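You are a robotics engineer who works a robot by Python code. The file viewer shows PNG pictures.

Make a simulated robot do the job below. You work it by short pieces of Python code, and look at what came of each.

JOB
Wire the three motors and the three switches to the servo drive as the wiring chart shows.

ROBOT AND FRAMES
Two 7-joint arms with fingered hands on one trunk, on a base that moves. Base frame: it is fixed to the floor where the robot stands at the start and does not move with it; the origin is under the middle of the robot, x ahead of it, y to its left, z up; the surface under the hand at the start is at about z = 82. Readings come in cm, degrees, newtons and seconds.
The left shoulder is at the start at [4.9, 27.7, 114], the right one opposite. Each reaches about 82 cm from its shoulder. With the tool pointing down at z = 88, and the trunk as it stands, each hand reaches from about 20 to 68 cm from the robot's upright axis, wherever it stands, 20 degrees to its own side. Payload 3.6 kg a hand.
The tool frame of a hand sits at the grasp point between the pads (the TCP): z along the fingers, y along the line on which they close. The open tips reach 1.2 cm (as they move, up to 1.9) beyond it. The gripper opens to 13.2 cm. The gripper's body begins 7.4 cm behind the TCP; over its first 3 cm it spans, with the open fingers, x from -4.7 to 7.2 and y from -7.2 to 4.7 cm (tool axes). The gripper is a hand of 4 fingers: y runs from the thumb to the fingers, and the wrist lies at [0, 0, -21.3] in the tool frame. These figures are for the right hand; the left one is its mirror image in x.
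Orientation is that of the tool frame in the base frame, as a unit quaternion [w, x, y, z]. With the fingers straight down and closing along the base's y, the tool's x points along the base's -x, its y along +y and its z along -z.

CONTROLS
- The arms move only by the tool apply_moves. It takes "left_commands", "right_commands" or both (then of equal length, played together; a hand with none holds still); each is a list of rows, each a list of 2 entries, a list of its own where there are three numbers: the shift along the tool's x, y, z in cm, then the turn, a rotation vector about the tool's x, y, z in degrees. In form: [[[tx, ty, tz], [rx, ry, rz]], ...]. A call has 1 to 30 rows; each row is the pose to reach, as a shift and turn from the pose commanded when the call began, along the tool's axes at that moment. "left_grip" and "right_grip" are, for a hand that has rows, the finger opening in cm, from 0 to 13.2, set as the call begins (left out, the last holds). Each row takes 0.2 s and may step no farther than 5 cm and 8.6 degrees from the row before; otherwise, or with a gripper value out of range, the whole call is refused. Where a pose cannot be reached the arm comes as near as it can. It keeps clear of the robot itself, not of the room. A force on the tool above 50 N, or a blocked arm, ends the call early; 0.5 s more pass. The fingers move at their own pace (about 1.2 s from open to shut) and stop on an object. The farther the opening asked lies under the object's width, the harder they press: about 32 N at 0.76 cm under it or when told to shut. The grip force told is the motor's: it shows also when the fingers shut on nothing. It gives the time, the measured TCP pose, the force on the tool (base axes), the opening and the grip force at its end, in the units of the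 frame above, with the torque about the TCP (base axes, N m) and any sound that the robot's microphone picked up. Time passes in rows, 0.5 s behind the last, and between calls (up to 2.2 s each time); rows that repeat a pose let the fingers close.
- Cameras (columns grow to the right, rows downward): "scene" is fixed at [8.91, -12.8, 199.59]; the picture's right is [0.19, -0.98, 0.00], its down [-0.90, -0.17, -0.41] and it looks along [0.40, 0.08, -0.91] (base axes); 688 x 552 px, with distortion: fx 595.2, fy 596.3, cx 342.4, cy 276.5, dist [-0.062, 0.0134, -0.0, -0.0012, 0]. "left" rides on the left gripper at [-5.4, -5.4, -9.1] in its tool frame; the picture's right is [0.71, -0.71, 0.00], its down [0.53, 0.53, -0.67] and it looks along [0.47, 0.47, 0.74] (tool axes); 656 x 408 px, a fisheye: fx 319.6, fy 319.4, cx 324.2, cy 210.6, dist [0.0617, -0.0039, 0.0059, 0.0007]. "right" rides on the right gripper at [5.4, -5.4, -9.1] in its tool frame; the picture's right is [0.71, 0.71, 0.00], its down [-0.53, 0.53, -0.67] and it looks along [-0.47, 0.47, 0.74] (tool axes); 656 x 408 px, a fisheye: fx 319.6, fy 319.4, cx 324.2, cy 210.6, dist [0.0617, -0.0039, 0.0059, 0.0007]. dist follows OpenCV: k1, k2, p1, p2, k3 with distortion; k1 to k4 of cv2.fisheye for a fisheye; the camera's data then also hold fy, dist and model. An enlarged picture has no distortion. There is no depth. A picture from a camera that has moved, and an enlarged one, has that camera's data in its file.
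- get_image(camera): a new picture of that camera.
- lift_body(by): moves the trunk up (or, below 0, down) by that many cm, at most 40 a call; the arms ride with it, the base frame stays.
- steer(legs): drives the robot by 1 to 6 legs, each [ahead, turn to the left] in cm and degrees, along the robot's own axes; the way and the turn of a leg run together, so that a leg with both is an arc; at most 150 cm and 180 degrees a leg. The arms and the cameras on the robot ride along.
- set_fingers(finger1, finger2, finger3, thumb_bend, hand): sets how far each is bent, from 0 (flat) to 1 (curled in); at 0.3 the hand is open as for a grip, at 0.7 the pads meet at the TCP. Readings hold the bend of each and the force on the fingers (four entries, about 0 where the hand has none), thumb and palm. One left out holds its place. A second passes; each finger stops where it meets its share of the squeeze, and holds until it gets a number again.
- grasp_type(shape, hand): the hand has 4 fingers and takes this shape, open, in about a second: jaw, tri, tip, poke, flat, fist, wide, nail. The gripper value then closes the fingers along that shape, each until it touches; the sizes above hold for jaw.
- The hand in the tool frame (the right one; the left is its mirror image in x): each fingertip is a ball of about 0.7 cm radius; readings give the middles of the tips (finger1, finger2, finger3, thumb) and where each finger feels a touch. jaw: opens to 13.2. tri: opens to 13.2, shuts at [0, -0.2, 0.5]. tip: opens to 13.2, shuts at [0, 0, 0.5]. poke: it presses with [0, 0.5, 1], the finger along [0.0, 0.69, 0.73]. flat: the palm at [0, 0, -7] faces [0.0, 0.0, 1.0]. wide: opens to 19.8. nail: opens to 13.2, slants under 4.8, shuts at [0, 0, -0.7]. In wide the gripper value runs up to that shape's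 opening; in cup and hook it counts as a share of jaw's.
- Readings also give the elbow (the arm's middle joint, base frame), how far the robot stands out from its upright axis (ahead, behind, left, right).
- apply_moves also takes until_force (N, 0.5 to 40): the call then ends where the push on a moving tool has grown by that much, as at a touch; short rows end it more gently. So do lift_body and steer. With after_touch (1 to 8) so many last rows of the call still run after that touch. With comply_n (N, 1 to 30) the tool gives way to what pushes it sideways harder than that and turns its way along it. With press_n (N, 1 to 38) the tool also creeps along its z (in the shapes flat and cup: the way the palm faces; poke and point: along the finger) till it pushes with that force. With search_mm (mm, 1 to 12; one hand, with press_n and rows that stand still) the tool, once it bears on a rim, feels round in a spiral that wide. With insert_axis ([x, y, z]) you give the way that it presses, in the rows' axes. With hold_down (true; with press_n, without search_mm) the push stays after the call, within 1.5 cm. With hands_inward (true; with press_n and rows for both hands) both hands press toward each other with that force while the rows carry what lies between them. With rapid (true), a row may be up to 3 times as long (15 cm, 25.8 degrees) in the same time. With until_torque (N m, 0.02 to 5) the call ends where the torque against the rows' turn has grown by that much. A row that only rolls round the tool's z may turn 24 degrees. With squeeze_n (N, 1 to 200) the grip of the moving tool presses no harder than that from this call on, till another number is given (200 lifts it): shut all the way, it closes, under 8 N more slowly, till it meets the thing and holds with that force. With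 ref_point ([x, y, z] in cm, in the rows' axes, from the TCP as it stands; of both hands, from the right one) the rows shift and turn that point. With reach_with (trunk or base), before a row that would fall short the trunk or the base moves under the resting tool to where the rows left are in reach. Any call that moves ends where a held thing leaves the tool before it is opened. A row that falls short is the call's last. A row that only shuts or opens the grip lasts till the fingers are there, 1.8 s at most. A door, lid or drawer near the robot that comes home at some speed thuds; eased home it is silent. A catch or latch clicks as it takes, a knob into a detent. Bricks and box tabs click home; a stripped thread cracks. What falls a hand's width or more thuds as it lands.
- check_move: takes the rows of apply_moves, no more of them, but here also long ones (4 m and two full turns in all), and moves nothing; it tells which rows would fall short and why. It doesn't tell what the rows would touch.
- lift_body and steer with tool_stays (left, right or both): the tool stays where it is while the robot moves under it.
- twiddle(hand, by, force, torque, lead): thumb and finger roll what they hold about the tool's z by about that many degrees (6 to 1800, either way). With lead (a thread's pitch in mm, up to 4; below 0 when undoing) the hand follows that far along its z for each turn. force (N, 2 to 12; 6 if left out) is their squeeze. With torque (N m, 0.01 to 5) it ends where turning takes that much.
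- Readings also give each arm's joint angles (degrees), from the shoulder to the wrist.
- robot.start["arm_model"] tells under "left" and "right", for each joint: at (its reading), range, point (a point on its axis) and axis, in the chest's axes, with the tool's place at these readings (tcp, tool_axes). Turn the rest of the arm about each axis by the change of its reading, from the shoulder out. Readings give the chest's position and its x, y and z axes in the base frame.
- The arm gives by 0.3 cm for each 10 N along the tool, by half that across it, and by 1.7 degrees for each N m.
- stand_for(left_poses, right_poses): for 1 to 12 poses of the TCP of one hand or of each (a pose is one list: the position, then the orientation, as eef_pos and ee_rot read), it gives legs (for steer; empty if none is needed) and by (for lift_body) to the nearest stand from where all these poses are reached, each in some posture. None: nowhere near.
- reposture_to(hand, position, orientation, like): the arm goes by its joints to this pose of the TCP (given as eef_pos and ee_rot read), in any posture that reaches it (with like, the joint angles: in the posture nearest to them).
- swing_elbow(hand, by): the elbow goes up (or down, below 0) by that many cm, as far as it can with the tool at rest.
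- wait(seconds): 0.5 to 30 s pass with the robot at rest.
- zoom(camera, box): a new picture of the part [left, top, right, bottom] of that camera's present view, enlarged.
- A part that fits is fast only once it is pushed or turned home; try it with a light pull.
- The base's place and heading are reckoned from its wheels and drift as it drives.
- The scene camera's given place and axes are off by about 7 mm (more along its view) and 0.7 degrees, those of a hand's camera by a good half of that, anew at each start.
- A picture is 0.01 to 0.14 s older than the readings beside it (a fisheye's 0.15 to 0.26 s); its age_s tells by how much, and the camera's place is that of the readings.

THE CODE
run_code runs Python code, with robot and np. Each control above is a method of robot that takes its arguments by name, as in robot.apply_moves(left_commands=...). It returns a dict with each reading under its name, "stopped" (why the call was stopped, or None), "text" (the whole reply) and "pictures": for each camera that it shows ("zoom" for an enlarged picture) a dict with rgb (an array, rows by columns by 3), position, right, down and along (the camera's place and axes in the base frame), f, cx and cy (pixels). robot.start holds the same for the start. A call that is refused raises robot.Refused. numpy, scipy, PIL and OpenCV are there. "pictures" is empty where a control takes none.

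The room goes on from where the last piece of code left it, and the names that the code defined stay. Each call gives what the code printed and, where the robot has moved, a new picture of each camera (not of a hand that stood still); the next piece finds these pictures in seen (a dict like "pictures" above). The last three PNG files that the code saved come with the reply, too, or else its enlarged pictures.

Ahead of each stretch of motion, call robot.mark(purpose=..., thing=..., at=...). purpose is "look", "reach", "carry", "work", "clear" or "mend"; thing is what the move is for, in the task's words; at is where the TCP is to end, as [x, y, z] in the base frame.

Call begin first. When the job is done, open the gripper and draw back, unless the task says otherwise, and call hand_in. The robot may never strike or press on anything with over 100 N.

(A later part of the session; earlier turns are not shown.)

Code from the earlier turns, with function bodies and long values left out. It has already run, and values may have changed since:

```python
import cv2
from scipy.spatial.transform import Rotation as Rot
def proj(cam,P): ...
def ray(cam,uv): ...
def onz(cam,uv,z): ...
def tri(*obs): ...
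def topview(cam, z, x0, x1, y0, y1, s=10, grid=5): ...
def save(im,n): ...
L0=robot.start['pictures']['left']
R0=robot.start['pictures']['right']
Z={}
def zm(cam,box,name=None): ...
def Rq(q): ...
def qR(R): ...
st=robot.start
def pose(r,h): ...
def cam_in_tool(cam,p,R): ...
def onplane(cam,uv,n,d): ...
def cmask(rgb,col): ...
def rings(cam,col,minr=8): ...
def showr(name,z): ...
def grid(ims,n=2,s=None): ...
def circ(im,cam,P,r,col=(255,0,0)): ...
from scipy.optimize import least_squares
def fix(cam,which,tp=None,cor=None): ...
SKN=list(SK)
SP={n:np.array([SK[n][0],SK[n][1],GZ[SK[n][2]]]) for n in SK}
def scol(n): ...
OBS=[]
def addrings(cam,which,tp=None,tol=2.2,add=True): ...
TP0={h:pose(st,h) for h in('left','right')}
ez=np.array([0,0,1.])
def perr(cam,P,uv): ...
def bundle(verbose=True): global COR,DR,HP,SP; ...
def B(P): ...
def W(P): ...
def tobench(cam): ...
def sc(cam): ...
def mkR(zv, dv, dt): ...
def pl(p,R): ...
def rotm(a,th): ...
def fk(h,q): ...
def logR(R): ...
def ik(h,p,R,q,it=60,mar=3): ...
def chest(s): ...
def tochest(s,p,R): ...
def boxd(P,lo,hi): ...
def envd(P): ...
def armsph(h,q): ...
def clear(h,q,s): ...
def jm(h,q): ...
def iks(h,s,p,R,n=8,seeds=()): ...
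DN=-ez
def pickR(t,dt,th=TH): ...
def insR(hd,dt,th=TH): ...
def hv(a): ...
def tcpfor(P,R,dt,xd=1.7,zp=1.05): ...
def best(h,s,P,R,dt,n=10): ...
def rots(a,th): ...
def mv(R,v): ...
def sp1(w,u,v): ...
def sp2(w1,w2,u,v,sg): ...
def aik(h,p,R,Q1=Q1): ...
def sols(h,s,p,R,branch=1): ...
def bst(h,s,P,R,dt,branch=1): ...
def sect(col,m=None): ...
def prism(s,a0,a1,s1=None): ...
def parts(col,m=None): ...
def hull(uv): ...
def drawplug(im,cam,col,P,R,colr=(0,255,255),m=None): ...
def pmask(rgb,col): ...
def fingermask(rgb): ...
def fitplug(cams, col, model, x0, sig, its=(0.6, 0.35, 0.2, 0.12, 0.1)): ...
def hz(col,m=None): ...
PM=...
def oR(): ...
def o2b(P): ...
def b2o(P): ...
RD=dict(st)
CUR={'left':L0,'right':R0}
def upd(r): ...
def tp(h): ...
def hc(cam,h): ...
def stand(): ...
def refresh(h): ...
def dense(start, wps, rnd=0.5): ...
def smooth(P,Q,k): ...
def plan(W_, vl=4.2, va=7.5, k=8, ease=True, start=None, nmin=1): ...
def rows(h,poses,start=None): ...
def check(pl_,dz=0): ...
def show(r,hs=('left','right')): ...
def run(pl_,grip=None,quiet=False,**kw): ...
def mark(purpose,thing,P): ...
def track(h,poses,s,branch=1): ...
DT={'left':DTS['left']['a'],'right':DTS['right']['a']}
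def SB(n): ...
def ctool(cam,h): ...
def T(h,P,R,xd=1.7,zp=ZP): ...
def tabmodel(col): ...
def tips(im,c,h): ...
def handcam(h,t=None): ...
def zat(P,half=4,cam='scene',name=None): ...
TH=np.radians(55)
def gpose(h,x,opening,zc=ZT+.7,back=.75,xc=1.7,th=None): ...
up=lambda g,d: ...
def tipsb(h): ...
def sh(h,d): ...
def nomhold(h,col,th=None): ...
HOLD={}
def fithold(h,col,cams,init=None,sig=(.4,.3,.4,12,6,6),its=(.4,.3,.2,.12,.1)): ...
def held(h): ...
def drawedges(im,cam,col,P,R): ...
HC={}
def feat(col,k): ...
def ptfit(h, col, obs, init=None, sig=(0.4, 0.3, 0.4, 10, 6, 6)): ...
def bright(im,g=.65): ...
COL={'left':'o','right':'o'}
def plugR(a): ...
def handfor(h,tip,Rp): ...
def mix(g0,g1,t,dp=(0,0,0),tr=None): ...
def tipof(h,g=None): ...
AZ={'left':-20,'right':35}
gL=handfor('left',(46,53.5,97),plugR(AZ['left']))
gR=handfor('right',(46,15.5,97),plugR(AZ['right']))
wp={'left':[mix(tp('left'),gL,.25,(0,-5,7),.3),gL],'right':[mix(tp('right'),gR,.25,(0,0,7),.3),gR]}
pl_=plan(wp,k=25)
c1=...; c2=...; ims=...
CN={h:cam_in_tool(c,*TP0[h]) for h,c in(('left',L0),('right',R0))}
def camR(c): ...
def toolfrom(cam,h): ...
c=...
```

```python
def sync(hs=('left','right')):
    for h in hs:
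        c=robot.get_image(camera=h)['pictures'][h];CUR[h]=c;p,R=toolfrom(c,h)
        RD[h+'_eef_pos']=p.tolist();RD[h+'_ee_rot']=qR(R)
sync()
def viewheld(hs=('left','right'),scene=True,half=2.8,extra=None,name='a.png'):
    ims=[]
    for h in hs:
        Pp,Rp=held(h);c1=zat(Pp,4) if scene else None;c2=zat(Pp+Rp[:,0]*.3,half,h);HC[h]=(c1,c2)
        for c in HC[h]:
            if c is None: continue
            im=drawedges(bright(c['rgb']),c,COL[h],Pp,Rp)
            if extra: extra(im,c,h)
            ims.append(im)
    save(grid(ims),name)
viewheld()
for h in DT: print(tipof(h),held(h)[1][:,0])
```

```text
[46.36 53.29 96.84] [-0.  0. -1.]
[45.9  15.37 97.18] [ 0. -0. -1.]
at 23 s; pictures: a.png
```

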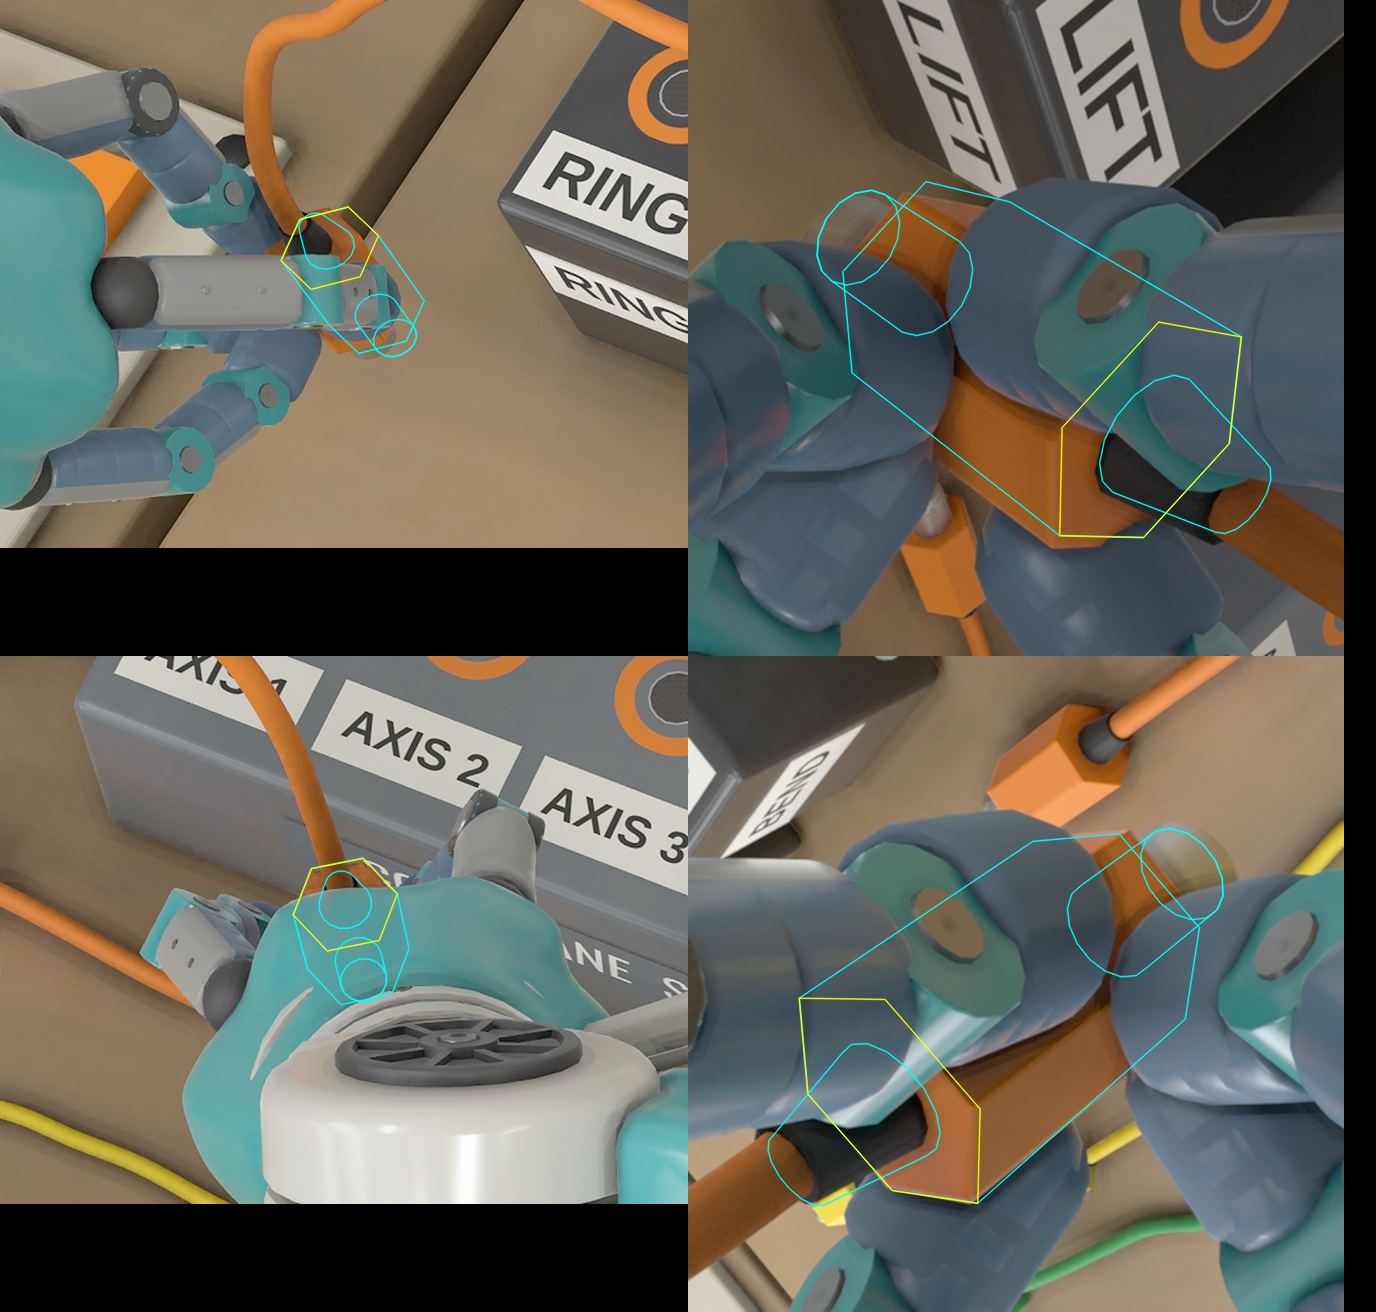

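```python
c1,c2=HC['left']
HOLD['left']=ptfit('left','o',[(c2,'f3',(217,194),.04),(c2,'b2',(368,446),.05),(c2,'b1',(369,547),.04),(c2,'rel',(549,508),.1)],sig=(.4,.15,.4,10,6,3))
c1,c2=HC['right']
HOLD['right']=ptfit('right','o',[(c2,'f0',(442,175),.04),(c2,'b1',(292,449),.04),(c2,'b2',(290,545),.04),(c2,'b3',(204,532),.06),(c2,'rel',(100,504),.1)],sig=(.4,.15,.4,10,6,3))
def ringshots(h,names,add=True,half=3.2):
    out=[]
    for n in names:
        base=handcam(h);uv=proj(base,SB(n))[0]
        if (SB(n)-base['position'])@base['along']<0 or not(10<uv[0]<646 and 10<uv[1]<398): continue
        zat(SB(n),half,h,name='tmp');c=Z['tmp'];t=pose(RD,h)
        for m,P in addrings(c,h,t,add=False,tol=1.5):
            if m==n:
                cf=fix(c,h,t);uv=proj(cf,P)[0];out.append((h,{k:v for k,v in c.items() if k!='rgb'},t,n,uv));print(h,n,'seen-model',B(P-SP[n]))
    if add: OBS.extend(out)
    return out
for h in DT: ringshots(h,SKN)
bundle()
CT={h:cam_in_tool(fix(c,h,TP0[h]),*TP0[h]) for h,c in(('left',L0),('right',R0))}
save(grid([Z['tmp']['rgb']],1,.3),'a.png')
```

```text
left fit [ 0.06  0.14  0.07 -4.31 -2.6   2.81] sd [0.12 0.11 0.11 3.19 1.49 1.57] res [0.03, 0.01, 0.03, 0.02]
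right fit [-0.35 -0.1   0.09  6.03 -1.4  -1.94] sd [0.09 0.09 0.08 1.98 1.19 1.36] res [0.02, 0.01, 0.01, 0.0, 0.06]
left A2o seen-model [-0.18  0.62  0.  ]
left LIFTo seen-model [-0.23  0.33  0.  ]
left LIFTg seen-model [-0.39  0.35  0.  ]
right A1o seen-model [ 0.12 -0.2   0.  ]
right A1g seen-model [ 0.11 -0.2   0.  ]
right BENDo seen-model [ 0.11 -0.27  0.  ]
right RINGg seen-model [ 0.09 -0.34  0.  ]
right LIFTg seen-model [ 0.08 -0.32  0.  ]
right BENDg seen-model [ 0.08 -0.29  0.  ]
cost 19.654354281616246 246
scene [ 0.48  0.53 -0.59  0.02 -0.28  0.18] +- [0.36 0.35 0.25 0.15 0.18 0.11]
left [ 0.14  0.36 -0.26 -0.09 -0.38 -0.15] +- [0.05 0.05 0.12 0.12 0.11 0.09]
right [ 0.06  0.05  0.2   0.57  0.11 -0.07] +- [0.05 0.04 0.13 0.06 0.09 0.09]
hub [ 6.8  -1.52  0.67  5.79 -3.99  0.59  0.62] pts [[ 48.26  30.48  82.89]
 [ 42.02 -12.34  82.94]] zsd [0.12 0.09 0.87] [0.07 0.07]
A1o [61.84 11.33 89.13]; A2o [60.77  6.27 89.13]; A3o [59.7   1.17 89.13]; A1g [67.13 10.22 89.13]; A2g [66.05  5.15 89.13]; A3g [64.96  0.06 89.13]; INA [58.65 -3.81 89.13]; INB [57.66 -8.51 89.13]; INC [ 56.67 -13.21  89.13]; RINGo [68.17 41.56 89.17]; LIFTo [66.2  32.29 89.17]; BENDo [64.29 23.04 89.17]; RINGg [73.45 40.44 89.17]; LIFTg [71.5  31.18 89.17]; BENDg [69.57 21.92 89.17]; HOME [ 53.98 -25.83  86.23]; LIMIT [ 52.23 -34.14  86.23]; DOOR [ 50.49 -42.46  86.23];
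at 23 s; pictures: a.png
```

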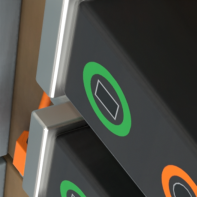

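```python
_run=run
def run(pl_,grip=None,quiet=False,**kw):
    r=_run(pl_,grip,True,**kw);sync(list(pl_))
    if not quiet:
        if r.get('stopped'): print('STOPPED',r['stopped'])
        for k in r:
            if k not in st and 'joints allow' not in k and not k.startswith('stopped') and k!='pictures': print(k,r[k])
        for h,o in pl_.items():
            p,R=tp(h);print(h,'t',RD['t'],'tcp',p,'F',B(RD[h+'_contact_force']),'w',RD[h+'_width'],'ff',RD[h+'_finger forces'],'q',np.round(RD[h+'_joint angles']).astype(int).tolist(),'err',p-o[-1][0],np.degrees(logR(R@o[-1][1].T)))
    return r
TG={'left':'RINGo','right':'A2o'}
g={h:handfor(h,SB(TG[h])+[0,0,1.2],plugR(AZ[h])) for h in TG}
pl_=plan({h:[up(mix(tp(h),g[h],.85),2.5),g[h]] for h in TG},vl=3,k=12)
c=check(pl_);print(c)
def sockmark(im,c,h):
    t=np.linspace(0,2*np.pi,40)
    for r_ in(.6,{'o':1.45,'g':1.6,'y':1.27}[COL[h]]):
        cv2.polylines(im,[np.round(proj(c,SB(TG[h])+r_*np.c_[np.cos(t),np.sin(t),0*t])*16).astype(np.int32)],True,(255,0,255),1,cv2.LINE_AA,4)
if c.startswith('every'):
    mark('carry','orange lead to RING motor and AXIS 2',g['left'][0]);r=run(pl_)
    for h in TG: ringshots(h,SKN)
    bundle();CT={h:cam_in_tool(fix(c,h,TP0[h]),*TP0[h]) for h,c in(('left',L0),('right',R0))}
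    viewheld(extra=sockmark,half=3.2)
```

```text
every row is in reach
left_touch [None, None, [1.88, -0.35, 0.63], [0.43, -1.54, 0.67]]
right_touch [None, None, [-1.77, -0.27, 0.68], [-0.36, -1.52, 0.57]]
left t 24.9 tcp [56.47 55.74 93.29] F [ 0.33  0.38 -0.1 ] w 1.86 ff [0.1, 0.1, 22.7, 0.0, 24.9, 0.0] q [66, 54, -83, 42, -49, 41, -11] err [-0.09  0.06 -0.07] [-0.17  0.02 -0.03]
right t 24.9 tcp [56.94 17.75 92.75] F [ 0.09  0.53 -0.1 ] w 2.12 ff [0.1, 0.0, 23.6, 0.0, 23.6, 0.1] q [80, 13, -86, 64, -126, 48, 98] err [-0.07 -0.02 -0.18] [ 0.13 -0.1  -0.04]
left RINGg seen-model [-0.06  0.09  0.  ]
right A3o seen-model [-0.09 -0.19  0.  ]
right A1g seen-model [-0.14 -0.3   0.  ]
right A2g seen-model [-0.13 -0.25  0.  ]
cost 24.200351638900003 258
scene [ 0.54  0.48 -0.75  0.07 -0.24  0.14] +- [0.36 0.35 0.24 0.15 0.18 0.1 ]
left [ 0.18  0.38 -0.1  -0.1  -0.45 -0.09] +- [0.05 0.05 0.1  0.11 0.1  0.09]
right [ 0.02  0.08  0.35  0.55  0.18 -0.04] +- [0.05 0.04 0.11 0.05 0.08 0.08]
hub [ 6.77 -1.4   0.67  5.76 -3.89  0.62  0.65] pts [[ 48.28  30.49  82.8 ]
 [ 42.   -12.32  82.85]] zsd [0.1  0.07 0.86] [0.06 0.07]
A1o [61.86 11.35 88.96]; A2o [60.78  6.27 88.96]; A3o [59.7   1.17 88.96]; A1g [67.14 10.21 88.96]; A2g [66.05  5.13 88.96]; A3g [64.97  0.06 88.96]; INA [58.65 -3.81 88.96]; INB [57.65 -8.5  88.96]; INC [ 56.67 -13.19  88.96]; RINGo [68.2  41.55 89.04]; LIFTo [66.22 32.28 89.04]; BENDo [64.3  23.03 89.04]; RINGg [73.49 40.44 89.04]; LIFTg [71.52 31.16 89.04]; BENDg [69.58 21.91 89.04]; HOME [ 53.98 -25.82  86.  ]; LIMIT [ 52.22 -34.14  86.  ]; DOOR [ 50.47 -42.45  86.  ];
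at 25 s; pictures: scene, right, left, a.png
```

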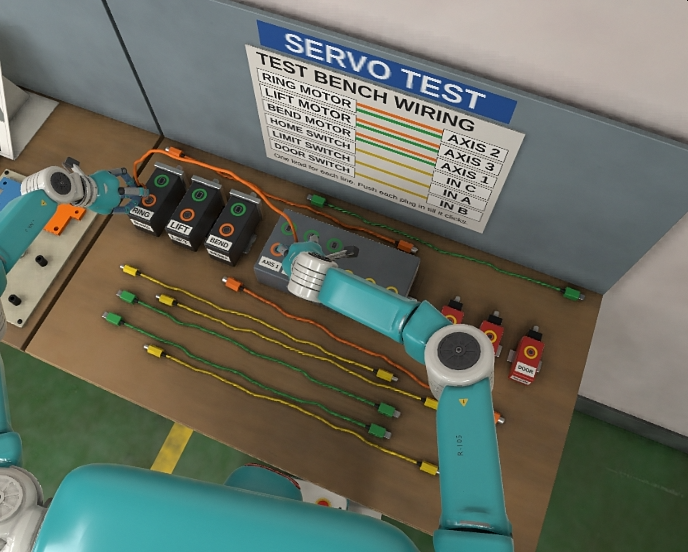

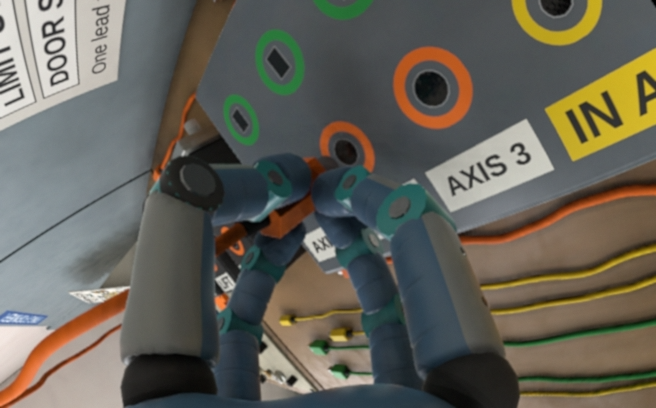

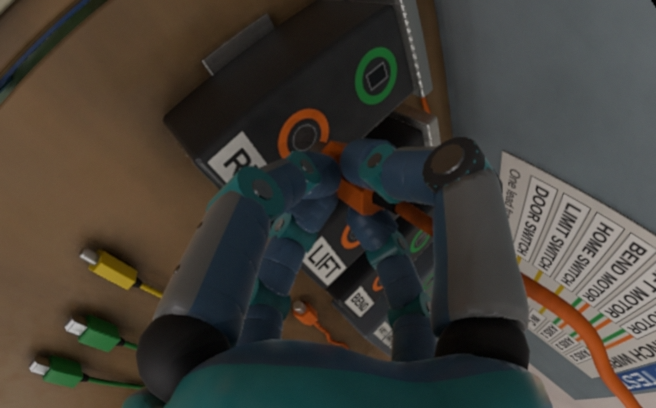

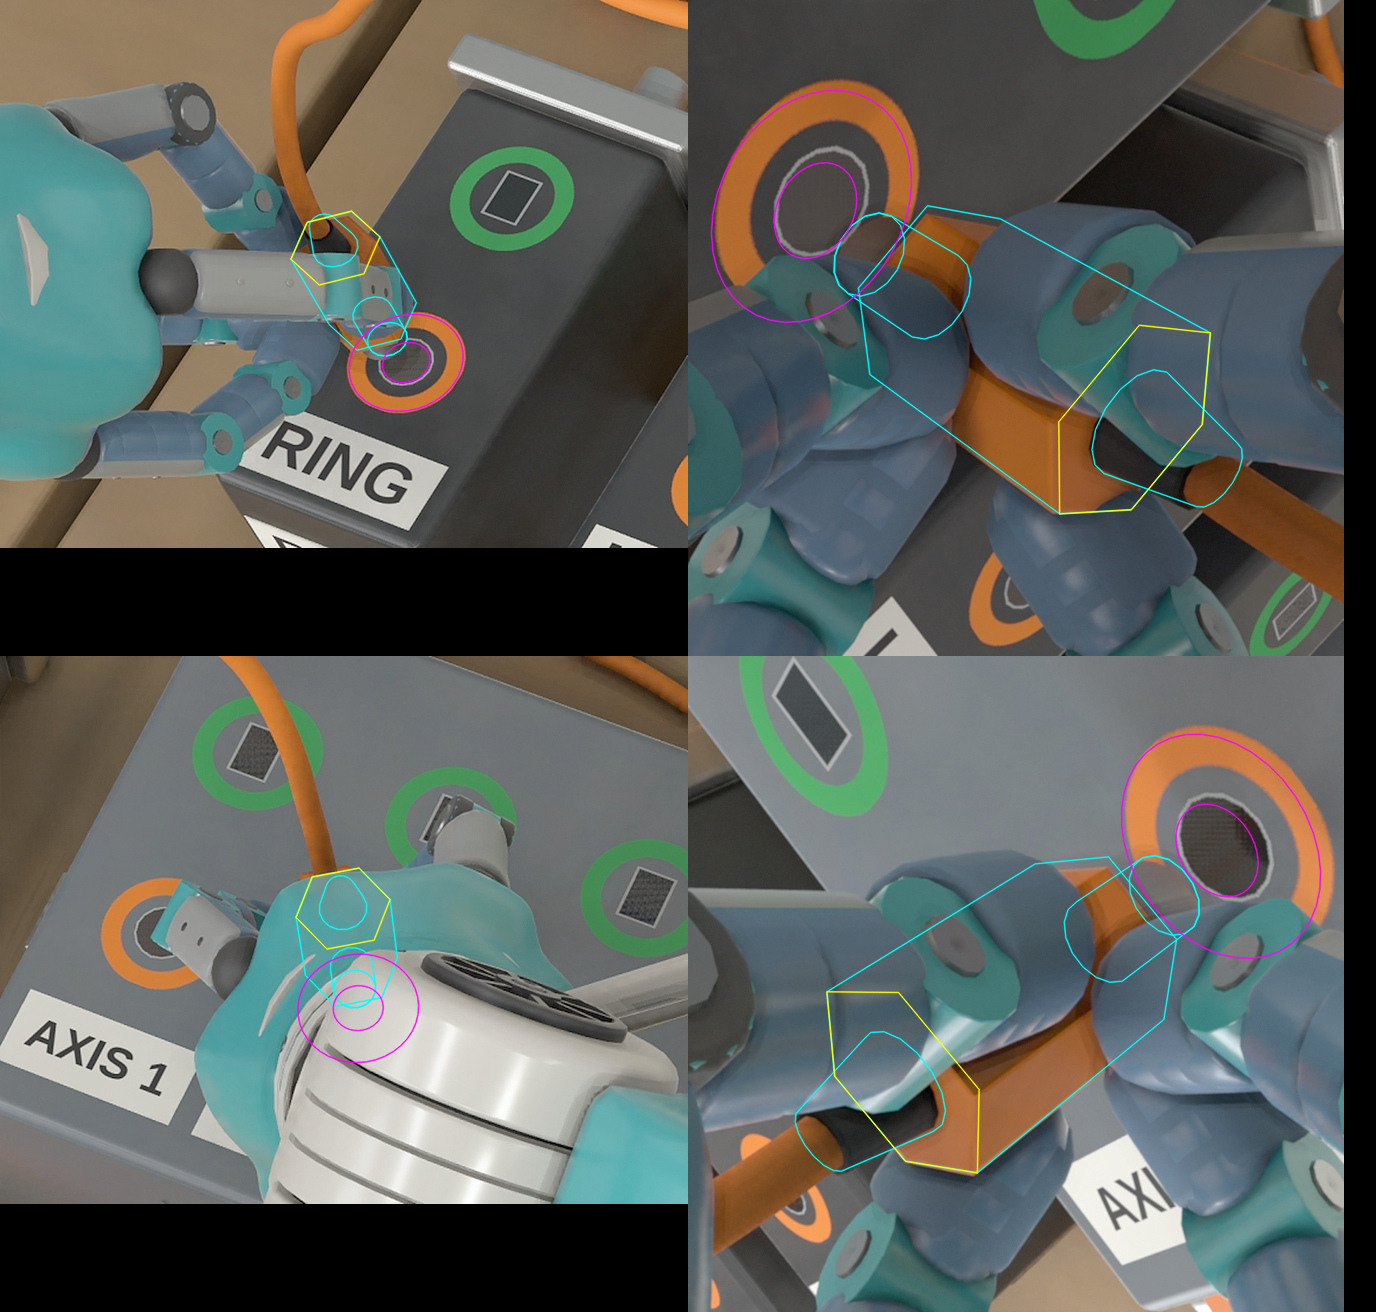

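```python
RR_={'o':1.445,'g':1.59,'y':1.265}
def ringfit(cam,col,P0):
    P=np.array(P0,float);M=cmask(cv2.GaussianBlur(cam['rgb'],(0,0),.8),col);F=fingermask(cam['rgb']);R0_=RR_[col];rad=R0_
    for w in(.5,.25,.15):
        pts=[];rs=np.arange(rad-w,rad+w,.01)
        for a in np.radians(np.arange(0,360,4)):
            d=np.array([np.cos(a),np.sin(a),0]);S=np.round(proj(cam,P+rs[:,None]*d)).astype(int)
            if S.min()<0 or (S[:,0]>=M.shape[1]).any() or (S[:,1]>=M.shape[0]).any(): continue
            m=M[S[:,1],S[:,0]];tr=np.where(m[:-1]&~m[1:])[0]
            if len(tr)!=1 or F[S[tr[0]:,1],S[tr[0]:,0]].any() or not m[max(0,tr[0]-12):tr[0]].all(): continue
            pts.append(P+(rs[tr[0]]+.005)*d)
        pts=np.array(pts)
        if len(pts)<12: return None
        s=least_squares(lambda x:np.r_[(np.linalg.norm(pts[:,:2]-x[:2],axis=1)-x[2])/.015,(x[2]-R0_)/.01],[P[0],P[1],rad],loss='cauchy');P[:2]=s.x[:2];rad=s.x[2]
    return P,rad,int((abs(s.fun)<2).sum())
def nomhold(h,col,th=None):
    th=th or TH;d=np.array(DT[h],float)/2**.5;t=-d*np.cos(th)+ez*np.sin(th);n=-d*np.sin(th)-ez*np.cos(th);y=np.cross(n,t)
    ft=np.array(RD[h+'_fingertips']);pp=ft[np.argsort(ft@d)[2:]].mean(0)
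    return pp+t*.6-n*.3,np.c_[t,y,n]
SIG=(.4,.07,.3,10,5,3)
c1,c2=HC['left']
HOLD['left']=ptfit('left','o',[(c2,'f3',(237,213),.04),(c2,'b2',(366,428),.05),(c2,'b1',(368,514),.04),(c2,'rel',(517,482),.1),(c1,'rel',(320,228),.2)],sig=SIG)
c1,c2=HC['right']
HOLD['right']=ptfit('right','o',[(c2,'f0',(425,212),.04),(c2,'b1',(291,436),.04),(c2,'b2',(288,515),.04),(c2,'b3',(218,504),.06),(c2,'rel',(134,482),.1)],sig=SIG)
LOC={}
for h in TG:
    c=zat(SB(TG[h]),2.6,h);f=ringfit(c,'o',SB(TG[h]));LOC[h]=f[0]
    print(h,f,'model',SB(TG[h]),'tip',tipof(h),'axis',held(h)[1][:,0])
viewheld(extra=sockmark,half=3.2,scene=False)
```

```text
left fit [ 0.19  0.02 -0.01 -4.78 -2.13  3.1 ] sd [0.07 0.05 0.07 3.14 1.37 1.3 ] res [0.03, 0.02, 0.03, 0.06, 0.06]
right fit [-0.2  -0.05 -0.1   6.37 -2.58 -2.86] sd [0.06 0.06 0.06 1.97 1.16 1.31] res [0.04, 0.01, 0.03, 0.02, 0.01]
left (array([58.09, 54.96, 89.04]), np.float64(1.4704182974192856), 58) model [57.97 54.93 89.04] tip [57.83 54.9  90.29] axis [ 0.01 -0.01 -1.  ]
right (array([58.09, 18.73, 88.96]), np.float64(1.4741856824607629), 56) model [58.12 18.88 88.96] tip [57.92 18.92 90.1 ] axis [-0.02  0.   -1.  ]
at 25 s; pictures: a.png
```

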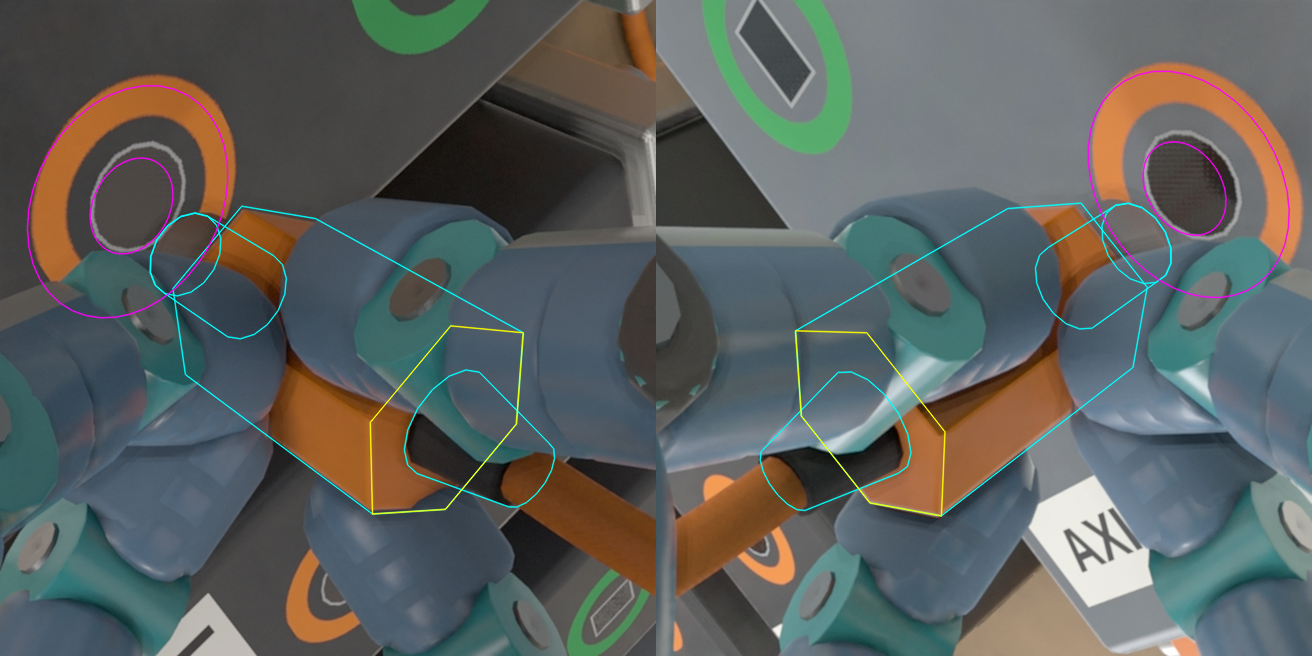

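```python
def downrows(h,S,z0,z1,step=.35,Rp=None):
    R=tp(h)[1] if Rp is None else handfor(h,S,Rp)[1];a,b=HOLD[h];off=R@(a+b@feat(COL[h],'tip'))
    n=max(1,int(np.ceil(abs(z0-z1)/step)))
    return [(np.array([S[0],S[1],S[2]+z])-off,R) for z in np.linspace(z0,z1,n+1)]
h='left';S=np.array([58.09,54.96,89.02])
pl_={h:downrows(h,S,.9,-1.6)}
mark('work','orange plug into RING motor',pl_[h][-1][0])
r=run(pl_,until_force=12);print(tipof(h)-S);print([l for l in r['text'].split('\n') if 'sound' in l or 'heard' in l])
viewheld([h],extra=sockmark,half=3.2)
```

```text
left_touch [None, None, [1.86, -0.36, 0.79], [0.51, -1.45, 0.78]]
right_touch [None, None, [-1.73, -0.27, 0.66], [-0.43, -1.49, 0.59]]
left t 27.4 tcp [56.64 55.75 91.03] F [-1.76 -0.38 10.9 ] w 1.86 ff [0.0, 0.0, 34.0, 0.0, 33.8, 0.0] q [64, 49, -80, 34, -47, 42, -17] err [-0.08 -0.05  0.62] [-0.08 -0.61  0.03]
[-0.05 -0.05 -0.97]
[]
at 27 s; pictures: scene, left, a.png
```

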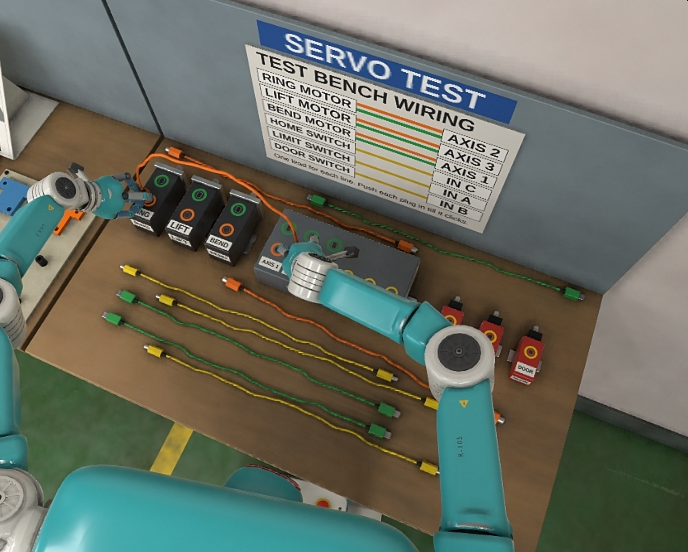

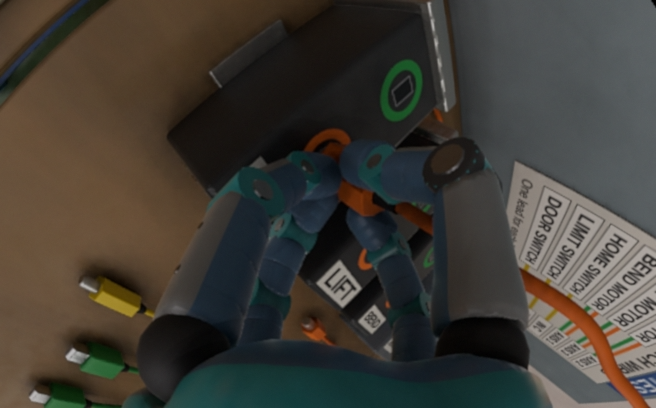

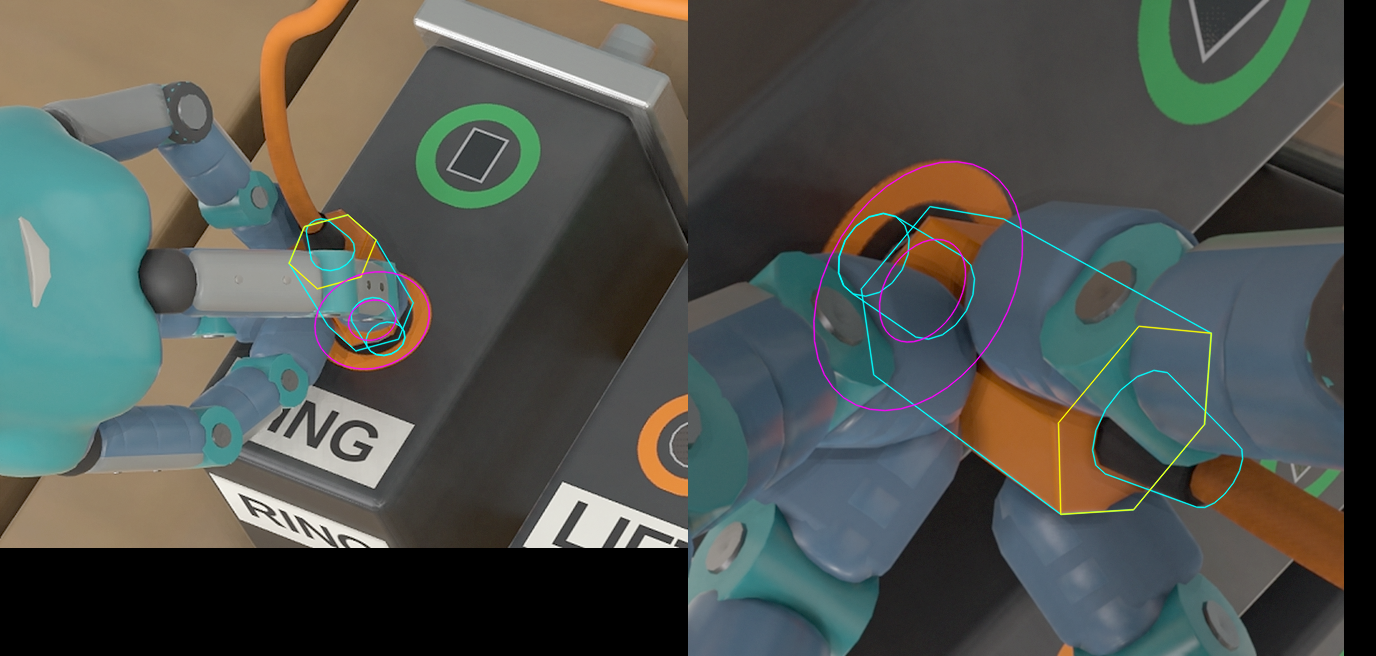

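```python
def rel(h,ds):
    R=tp(h)[1];return [[(R.T@np.array(d,float)).round(4).tolist(),[0,0,0]] for d in ds]
def step(d,grip=None,**kw):
    a=dict(kw)
    for h,ds in d.items():
        a[h+'_commands']=rel(h,ds)
        if grip and h in grip: a[h+'_grip']=grip[h]
    r=upd(robot.apply_moves(**a));sync(list(d))
    if r.get('stopped'): print('STOPPED',r['stopped'])
    for k in r:
        if k not in st and 'joints allow' not in k and not k.startswith('stopped') and k!='pictures' and 'touch' not in k: print(k,r[k])
    for h in d: print(h,'t',RD['t'],'tcp',tp(h)[0],'F',B(RD[h+'_contact_force']),'w',RD[h+'_width'],'ff',RD[h+'_finger forces'])
    return r
r=step({'left':[[0,0,-.15],[0,0,-.3],[0,0,-.4]]},until_force=15);print(tipof('left')-S);print(r['text'])
viewheld([h],extra=sockmark,half=3.2)
```

```text
heard snap
left t 28.3 tcp [56.83 55.8  90.8 ] F [-2.19 -2.21  9.  ] w 1.86 ff [0.0, 0.0, 34.3, 0.0, 33.6, 0.0]
[ 0.13 -0.01 -1.2 ]
t: 28.3
left_eef_pos: [67.21, 42.73, 90.79]
left_ee_rot: [-0.048, 0.711, -0.623, 0.323]
left_contact_force: [-2.6, -1.7, 9.0]
left_torque: [-0.1, -0.08, -0.01]
left_width: 1.86
left_finger_force: 32.1
left_shape: jaw
left_bend: [0.72, 0.72, 0.62, 0.63]
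left_finger forces: [0.0, 0.0, 34.3, 0.0, 33.6, 0.0]
left_fingertips: [[-0.29, 0.03, 0.53], [-0.03, 0.52, 0.29], [1.99, -0.01, 0.37], [0.04, -1.53, 0.34]]
left_touch: [-, -, [1.89, -0.37, 0.78], [0.41, -1.57, 0.78]]
left_joint angles: [63.6, 48.4, -79.8, 33.0, -46.8, 42.8, -17.4]
left_elbow: [29.48, 44.59, 117.87]
right_eef_pos: [59.35, 5.47, 92.87]
right_ee_rot: [0.308, -0.575, 0.756, -0.059]
right_contact_force: [-0.9, -0.3, 0.8]
right_torque: [0.02, -0.01, 0.0]
right_width: 2.12
right_finger_force: 22.4
right_shape: jaw
right_bend: [0.72, 0.71, 0.63, 0.62]
right_finger forces: [0.0, 0.0, 23.6, 0.1, 23.5, 0.0]
right_fingertips: [[0.42, -0.06, 0.31], [-0.02, 0.5, 0.4], [-1.93, 0.04, 0.36], [0.05, -1.51, 0.27]]
right_touch: [-, -, [-1.77, -0.33, 0.64], [-0.34, -1.55, 0.6]]
right_joint angles: [79.6, 12.8, -86.5, 63.8, -126.3, 48.4, 98.4]
right_elbow: [34.44, -24.15, 118.9]
left joints allow a turn about the tool's z of: [160.0, -200.0]
trunk travel left (down, up): [-51.8, 15.8]
robot x, y, heading: [-0.07, 0.18, -0.0]
stands out: [70.5, 25.5, 55.7, 34.6]
chest position: [0.15, 0.08, 123.94]
chest axes: [[1.0, -0.0001, -0.0074], [0.0001, 1.0, 0.0005], [0.0074, -0.0005, 1.0]]
heard: snap
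at 28 s; pictures: scene, left, a.png
```

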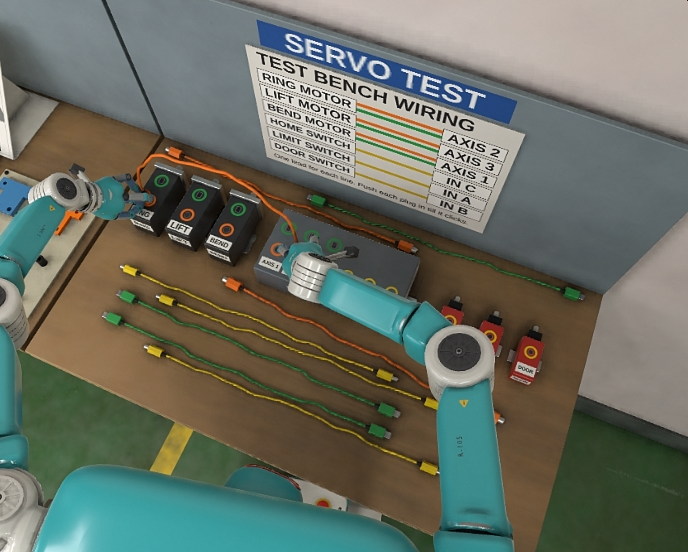

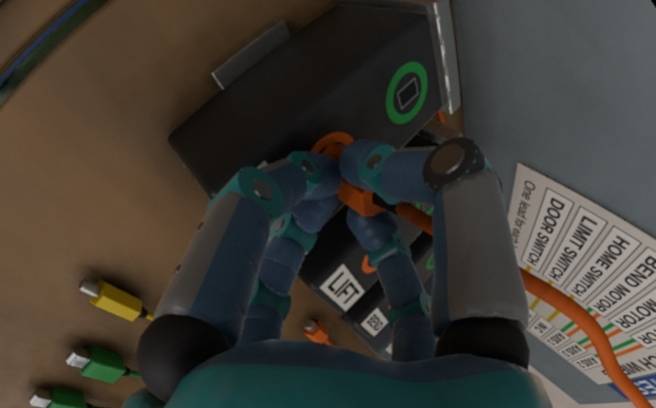

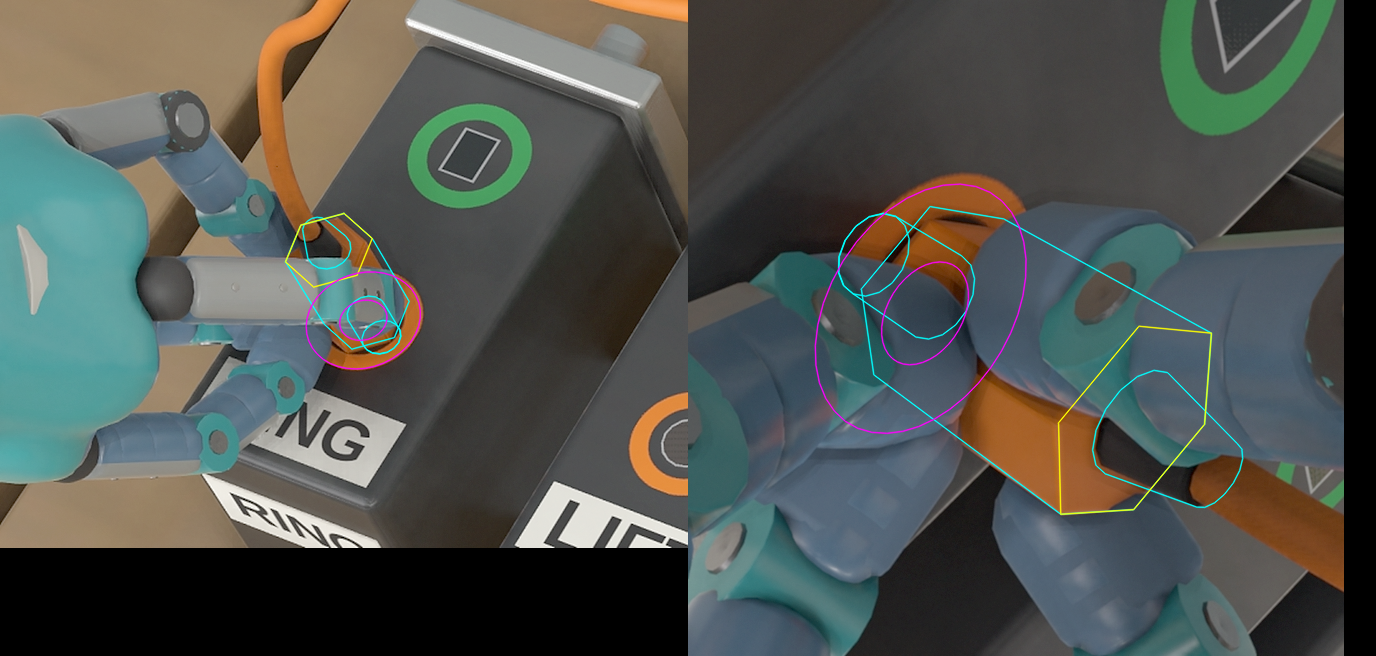

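```python
h='right';S=np.array([58.08,18.76,88.98])
pl_={h:downrows(h,S,.8,-1.95)}
mark('work','orange plug into AXIS 2',pl_[h][-1][0])
r=run(pl_,until_force=20);print(tipof(h)-S)
viewheld([h],extra=sockmark,half=3.2)
```

```text
left_touch [None, None, [1.96, -0.3, 0.76], [0.43, -1.44, 0.83]]
right_touch [None, None, [-1.88, -0.23, 0.86], [-0.46, -1.6, 0.69]]
heard snap
right t 30.4 tcp [57.15 17.64 90.47] F [-5.41 -4.33 13.5 ] w 2.15 ff [0.0, 0.0, 32.1, 0.0, 31.8, 0.0] q [77, 11, -87, 60, -128, 46, 98] err [0.04 0.06 0.8 ] [ 0.37 -0.59  0.08]
[ 0.07  0.08 -1.13]
at 30 s; pictures: scene, right, a.png
```

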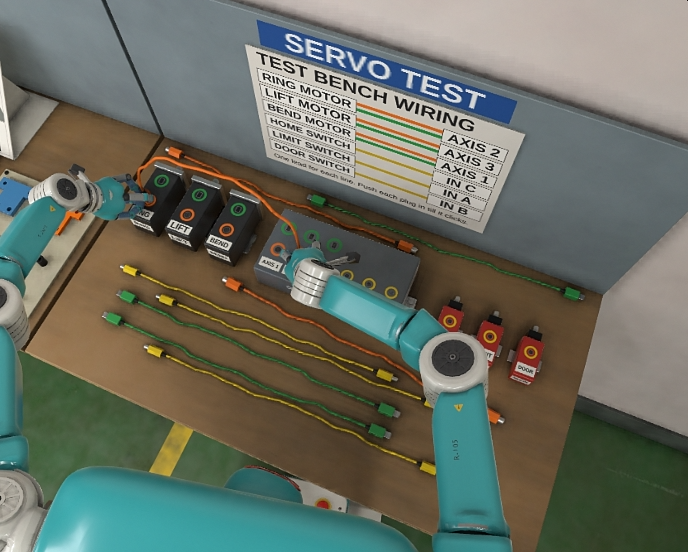

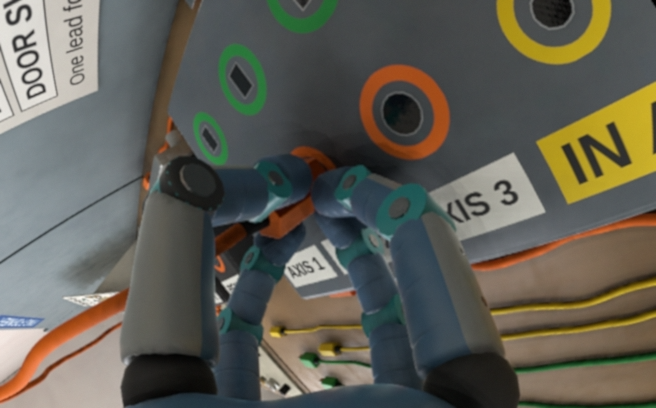

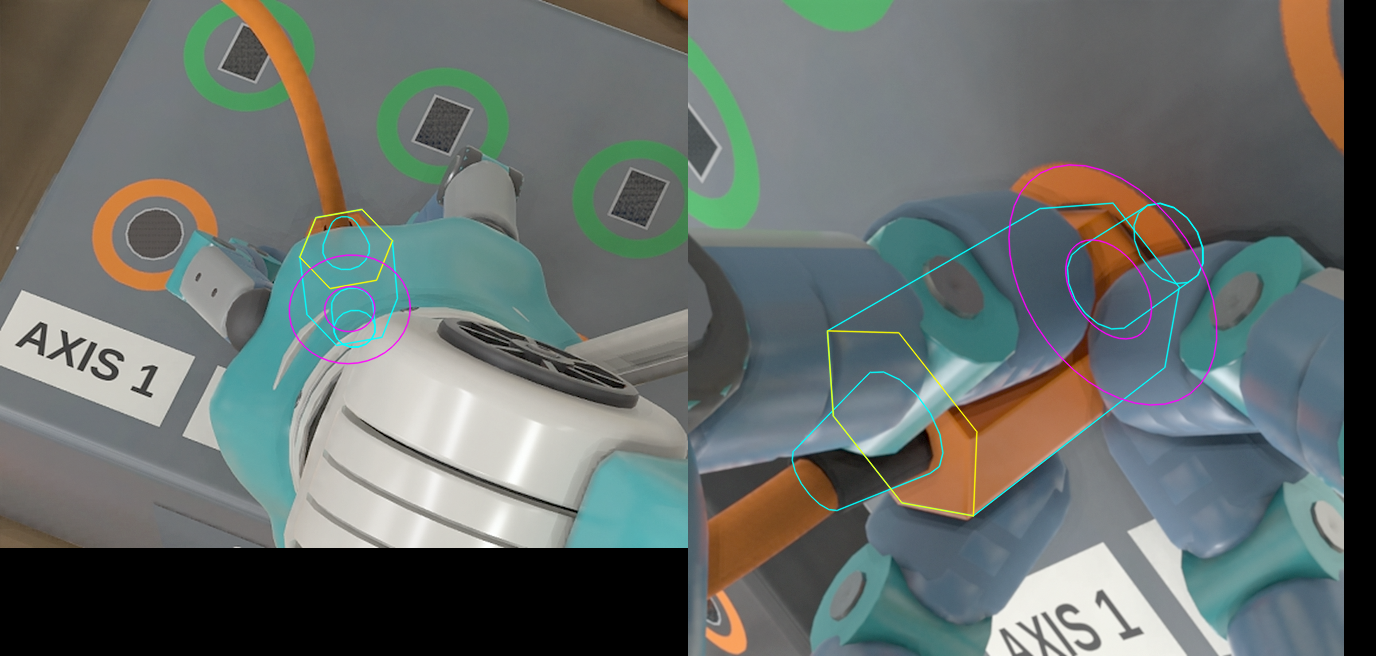

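```python
mark('work','light pull on the orange plugs',tp('left')[0])
r=step({h:[[0,0,.45],[0,0,.8],[0,0,1.0]] for h in TG})
for h in TG: print(tipof(h))
```

```text
left t 31.2 tcp [56.66 55.8  90.76] F [ 3.46  0.54 -5.4 ] w 1.86 ff [0.1, 0.1, 36.4, 0.0, 36.8, 0.0]
right t 31.2 tcp [57.18 17.56 90.59] F [-4.34 -2.16  0.1 ] w 2.15 ff [0.1, 0.0, 34.4, 0.1, 33.4, 0.0]
[58.01 54.98 87.75]
[58.15 18.73 87.94]
at 31 s; pictures: scene
```

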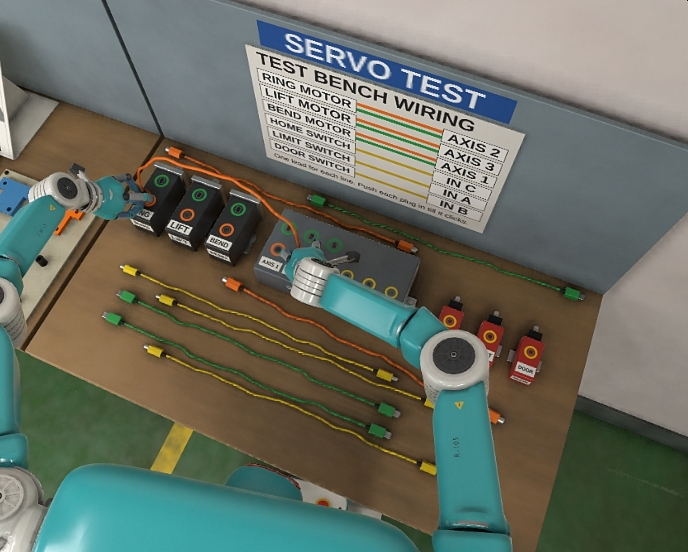

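```python
r=step({'right':[[0,0,.3]]});print(tipof('right'))
def pf(h):
    d=np.array(DT[h],float);ft=np.array(RD[h+'_fingertips']);nm=['finger1','finger2','finger3','thumb_bend']
    dirs=np.array([[-1,0,0],[0,1,0],[1,0,0],[0,-1,0]],float)*([1,1,1] if h=='left' else [-1,1,1])
    return [nm[i] for i in range(4) if dirs[i]@d>0]
def release(h,b=.565):
    r=upd(robot.set_fingers(hand=h,**{k:b for k in pf(h)}));sync([h])
    print(h,'released t',RD['t'],r['stopped'],RD[h+'_bend'],RD[h+'_finger forces'],B(RD[h+'_contact_force']),r.get('heard'))
mark('clear','orange lead RING - AXIS 2',tp('left')[0])
for h in TG: print(pf(h));release(h)
viewheld(half=3.5)
```

```text
right t 31.6 tcp [57.15 17.57 90.48] F [-3.55 -1.58 -6.5 ] w 2.15 ff [0.1, 0.1, 34.7, 0.0, 33.6, 0.1]
[58.11 18.73 87.82]
['finger3', 'thumb_bend']
left released t 32.8 None [0.72, 0.72, 0.56, 0.56] [0.0, 0.1, 0.0, 0.1, 0.1, 0.0] [ 0.04 -0.2   0.5 ] None
['finger3', 'thumb_bend']
right released t 34.1 None [0.72, 0.71, 0.55, 0.55] [0.0, 0.1, 0.1, 0.1, 0.0, 0.0] [-2.65 -2.92 -1.5 ] None
at 34 s; pictures: scene, right, left, a.png
```

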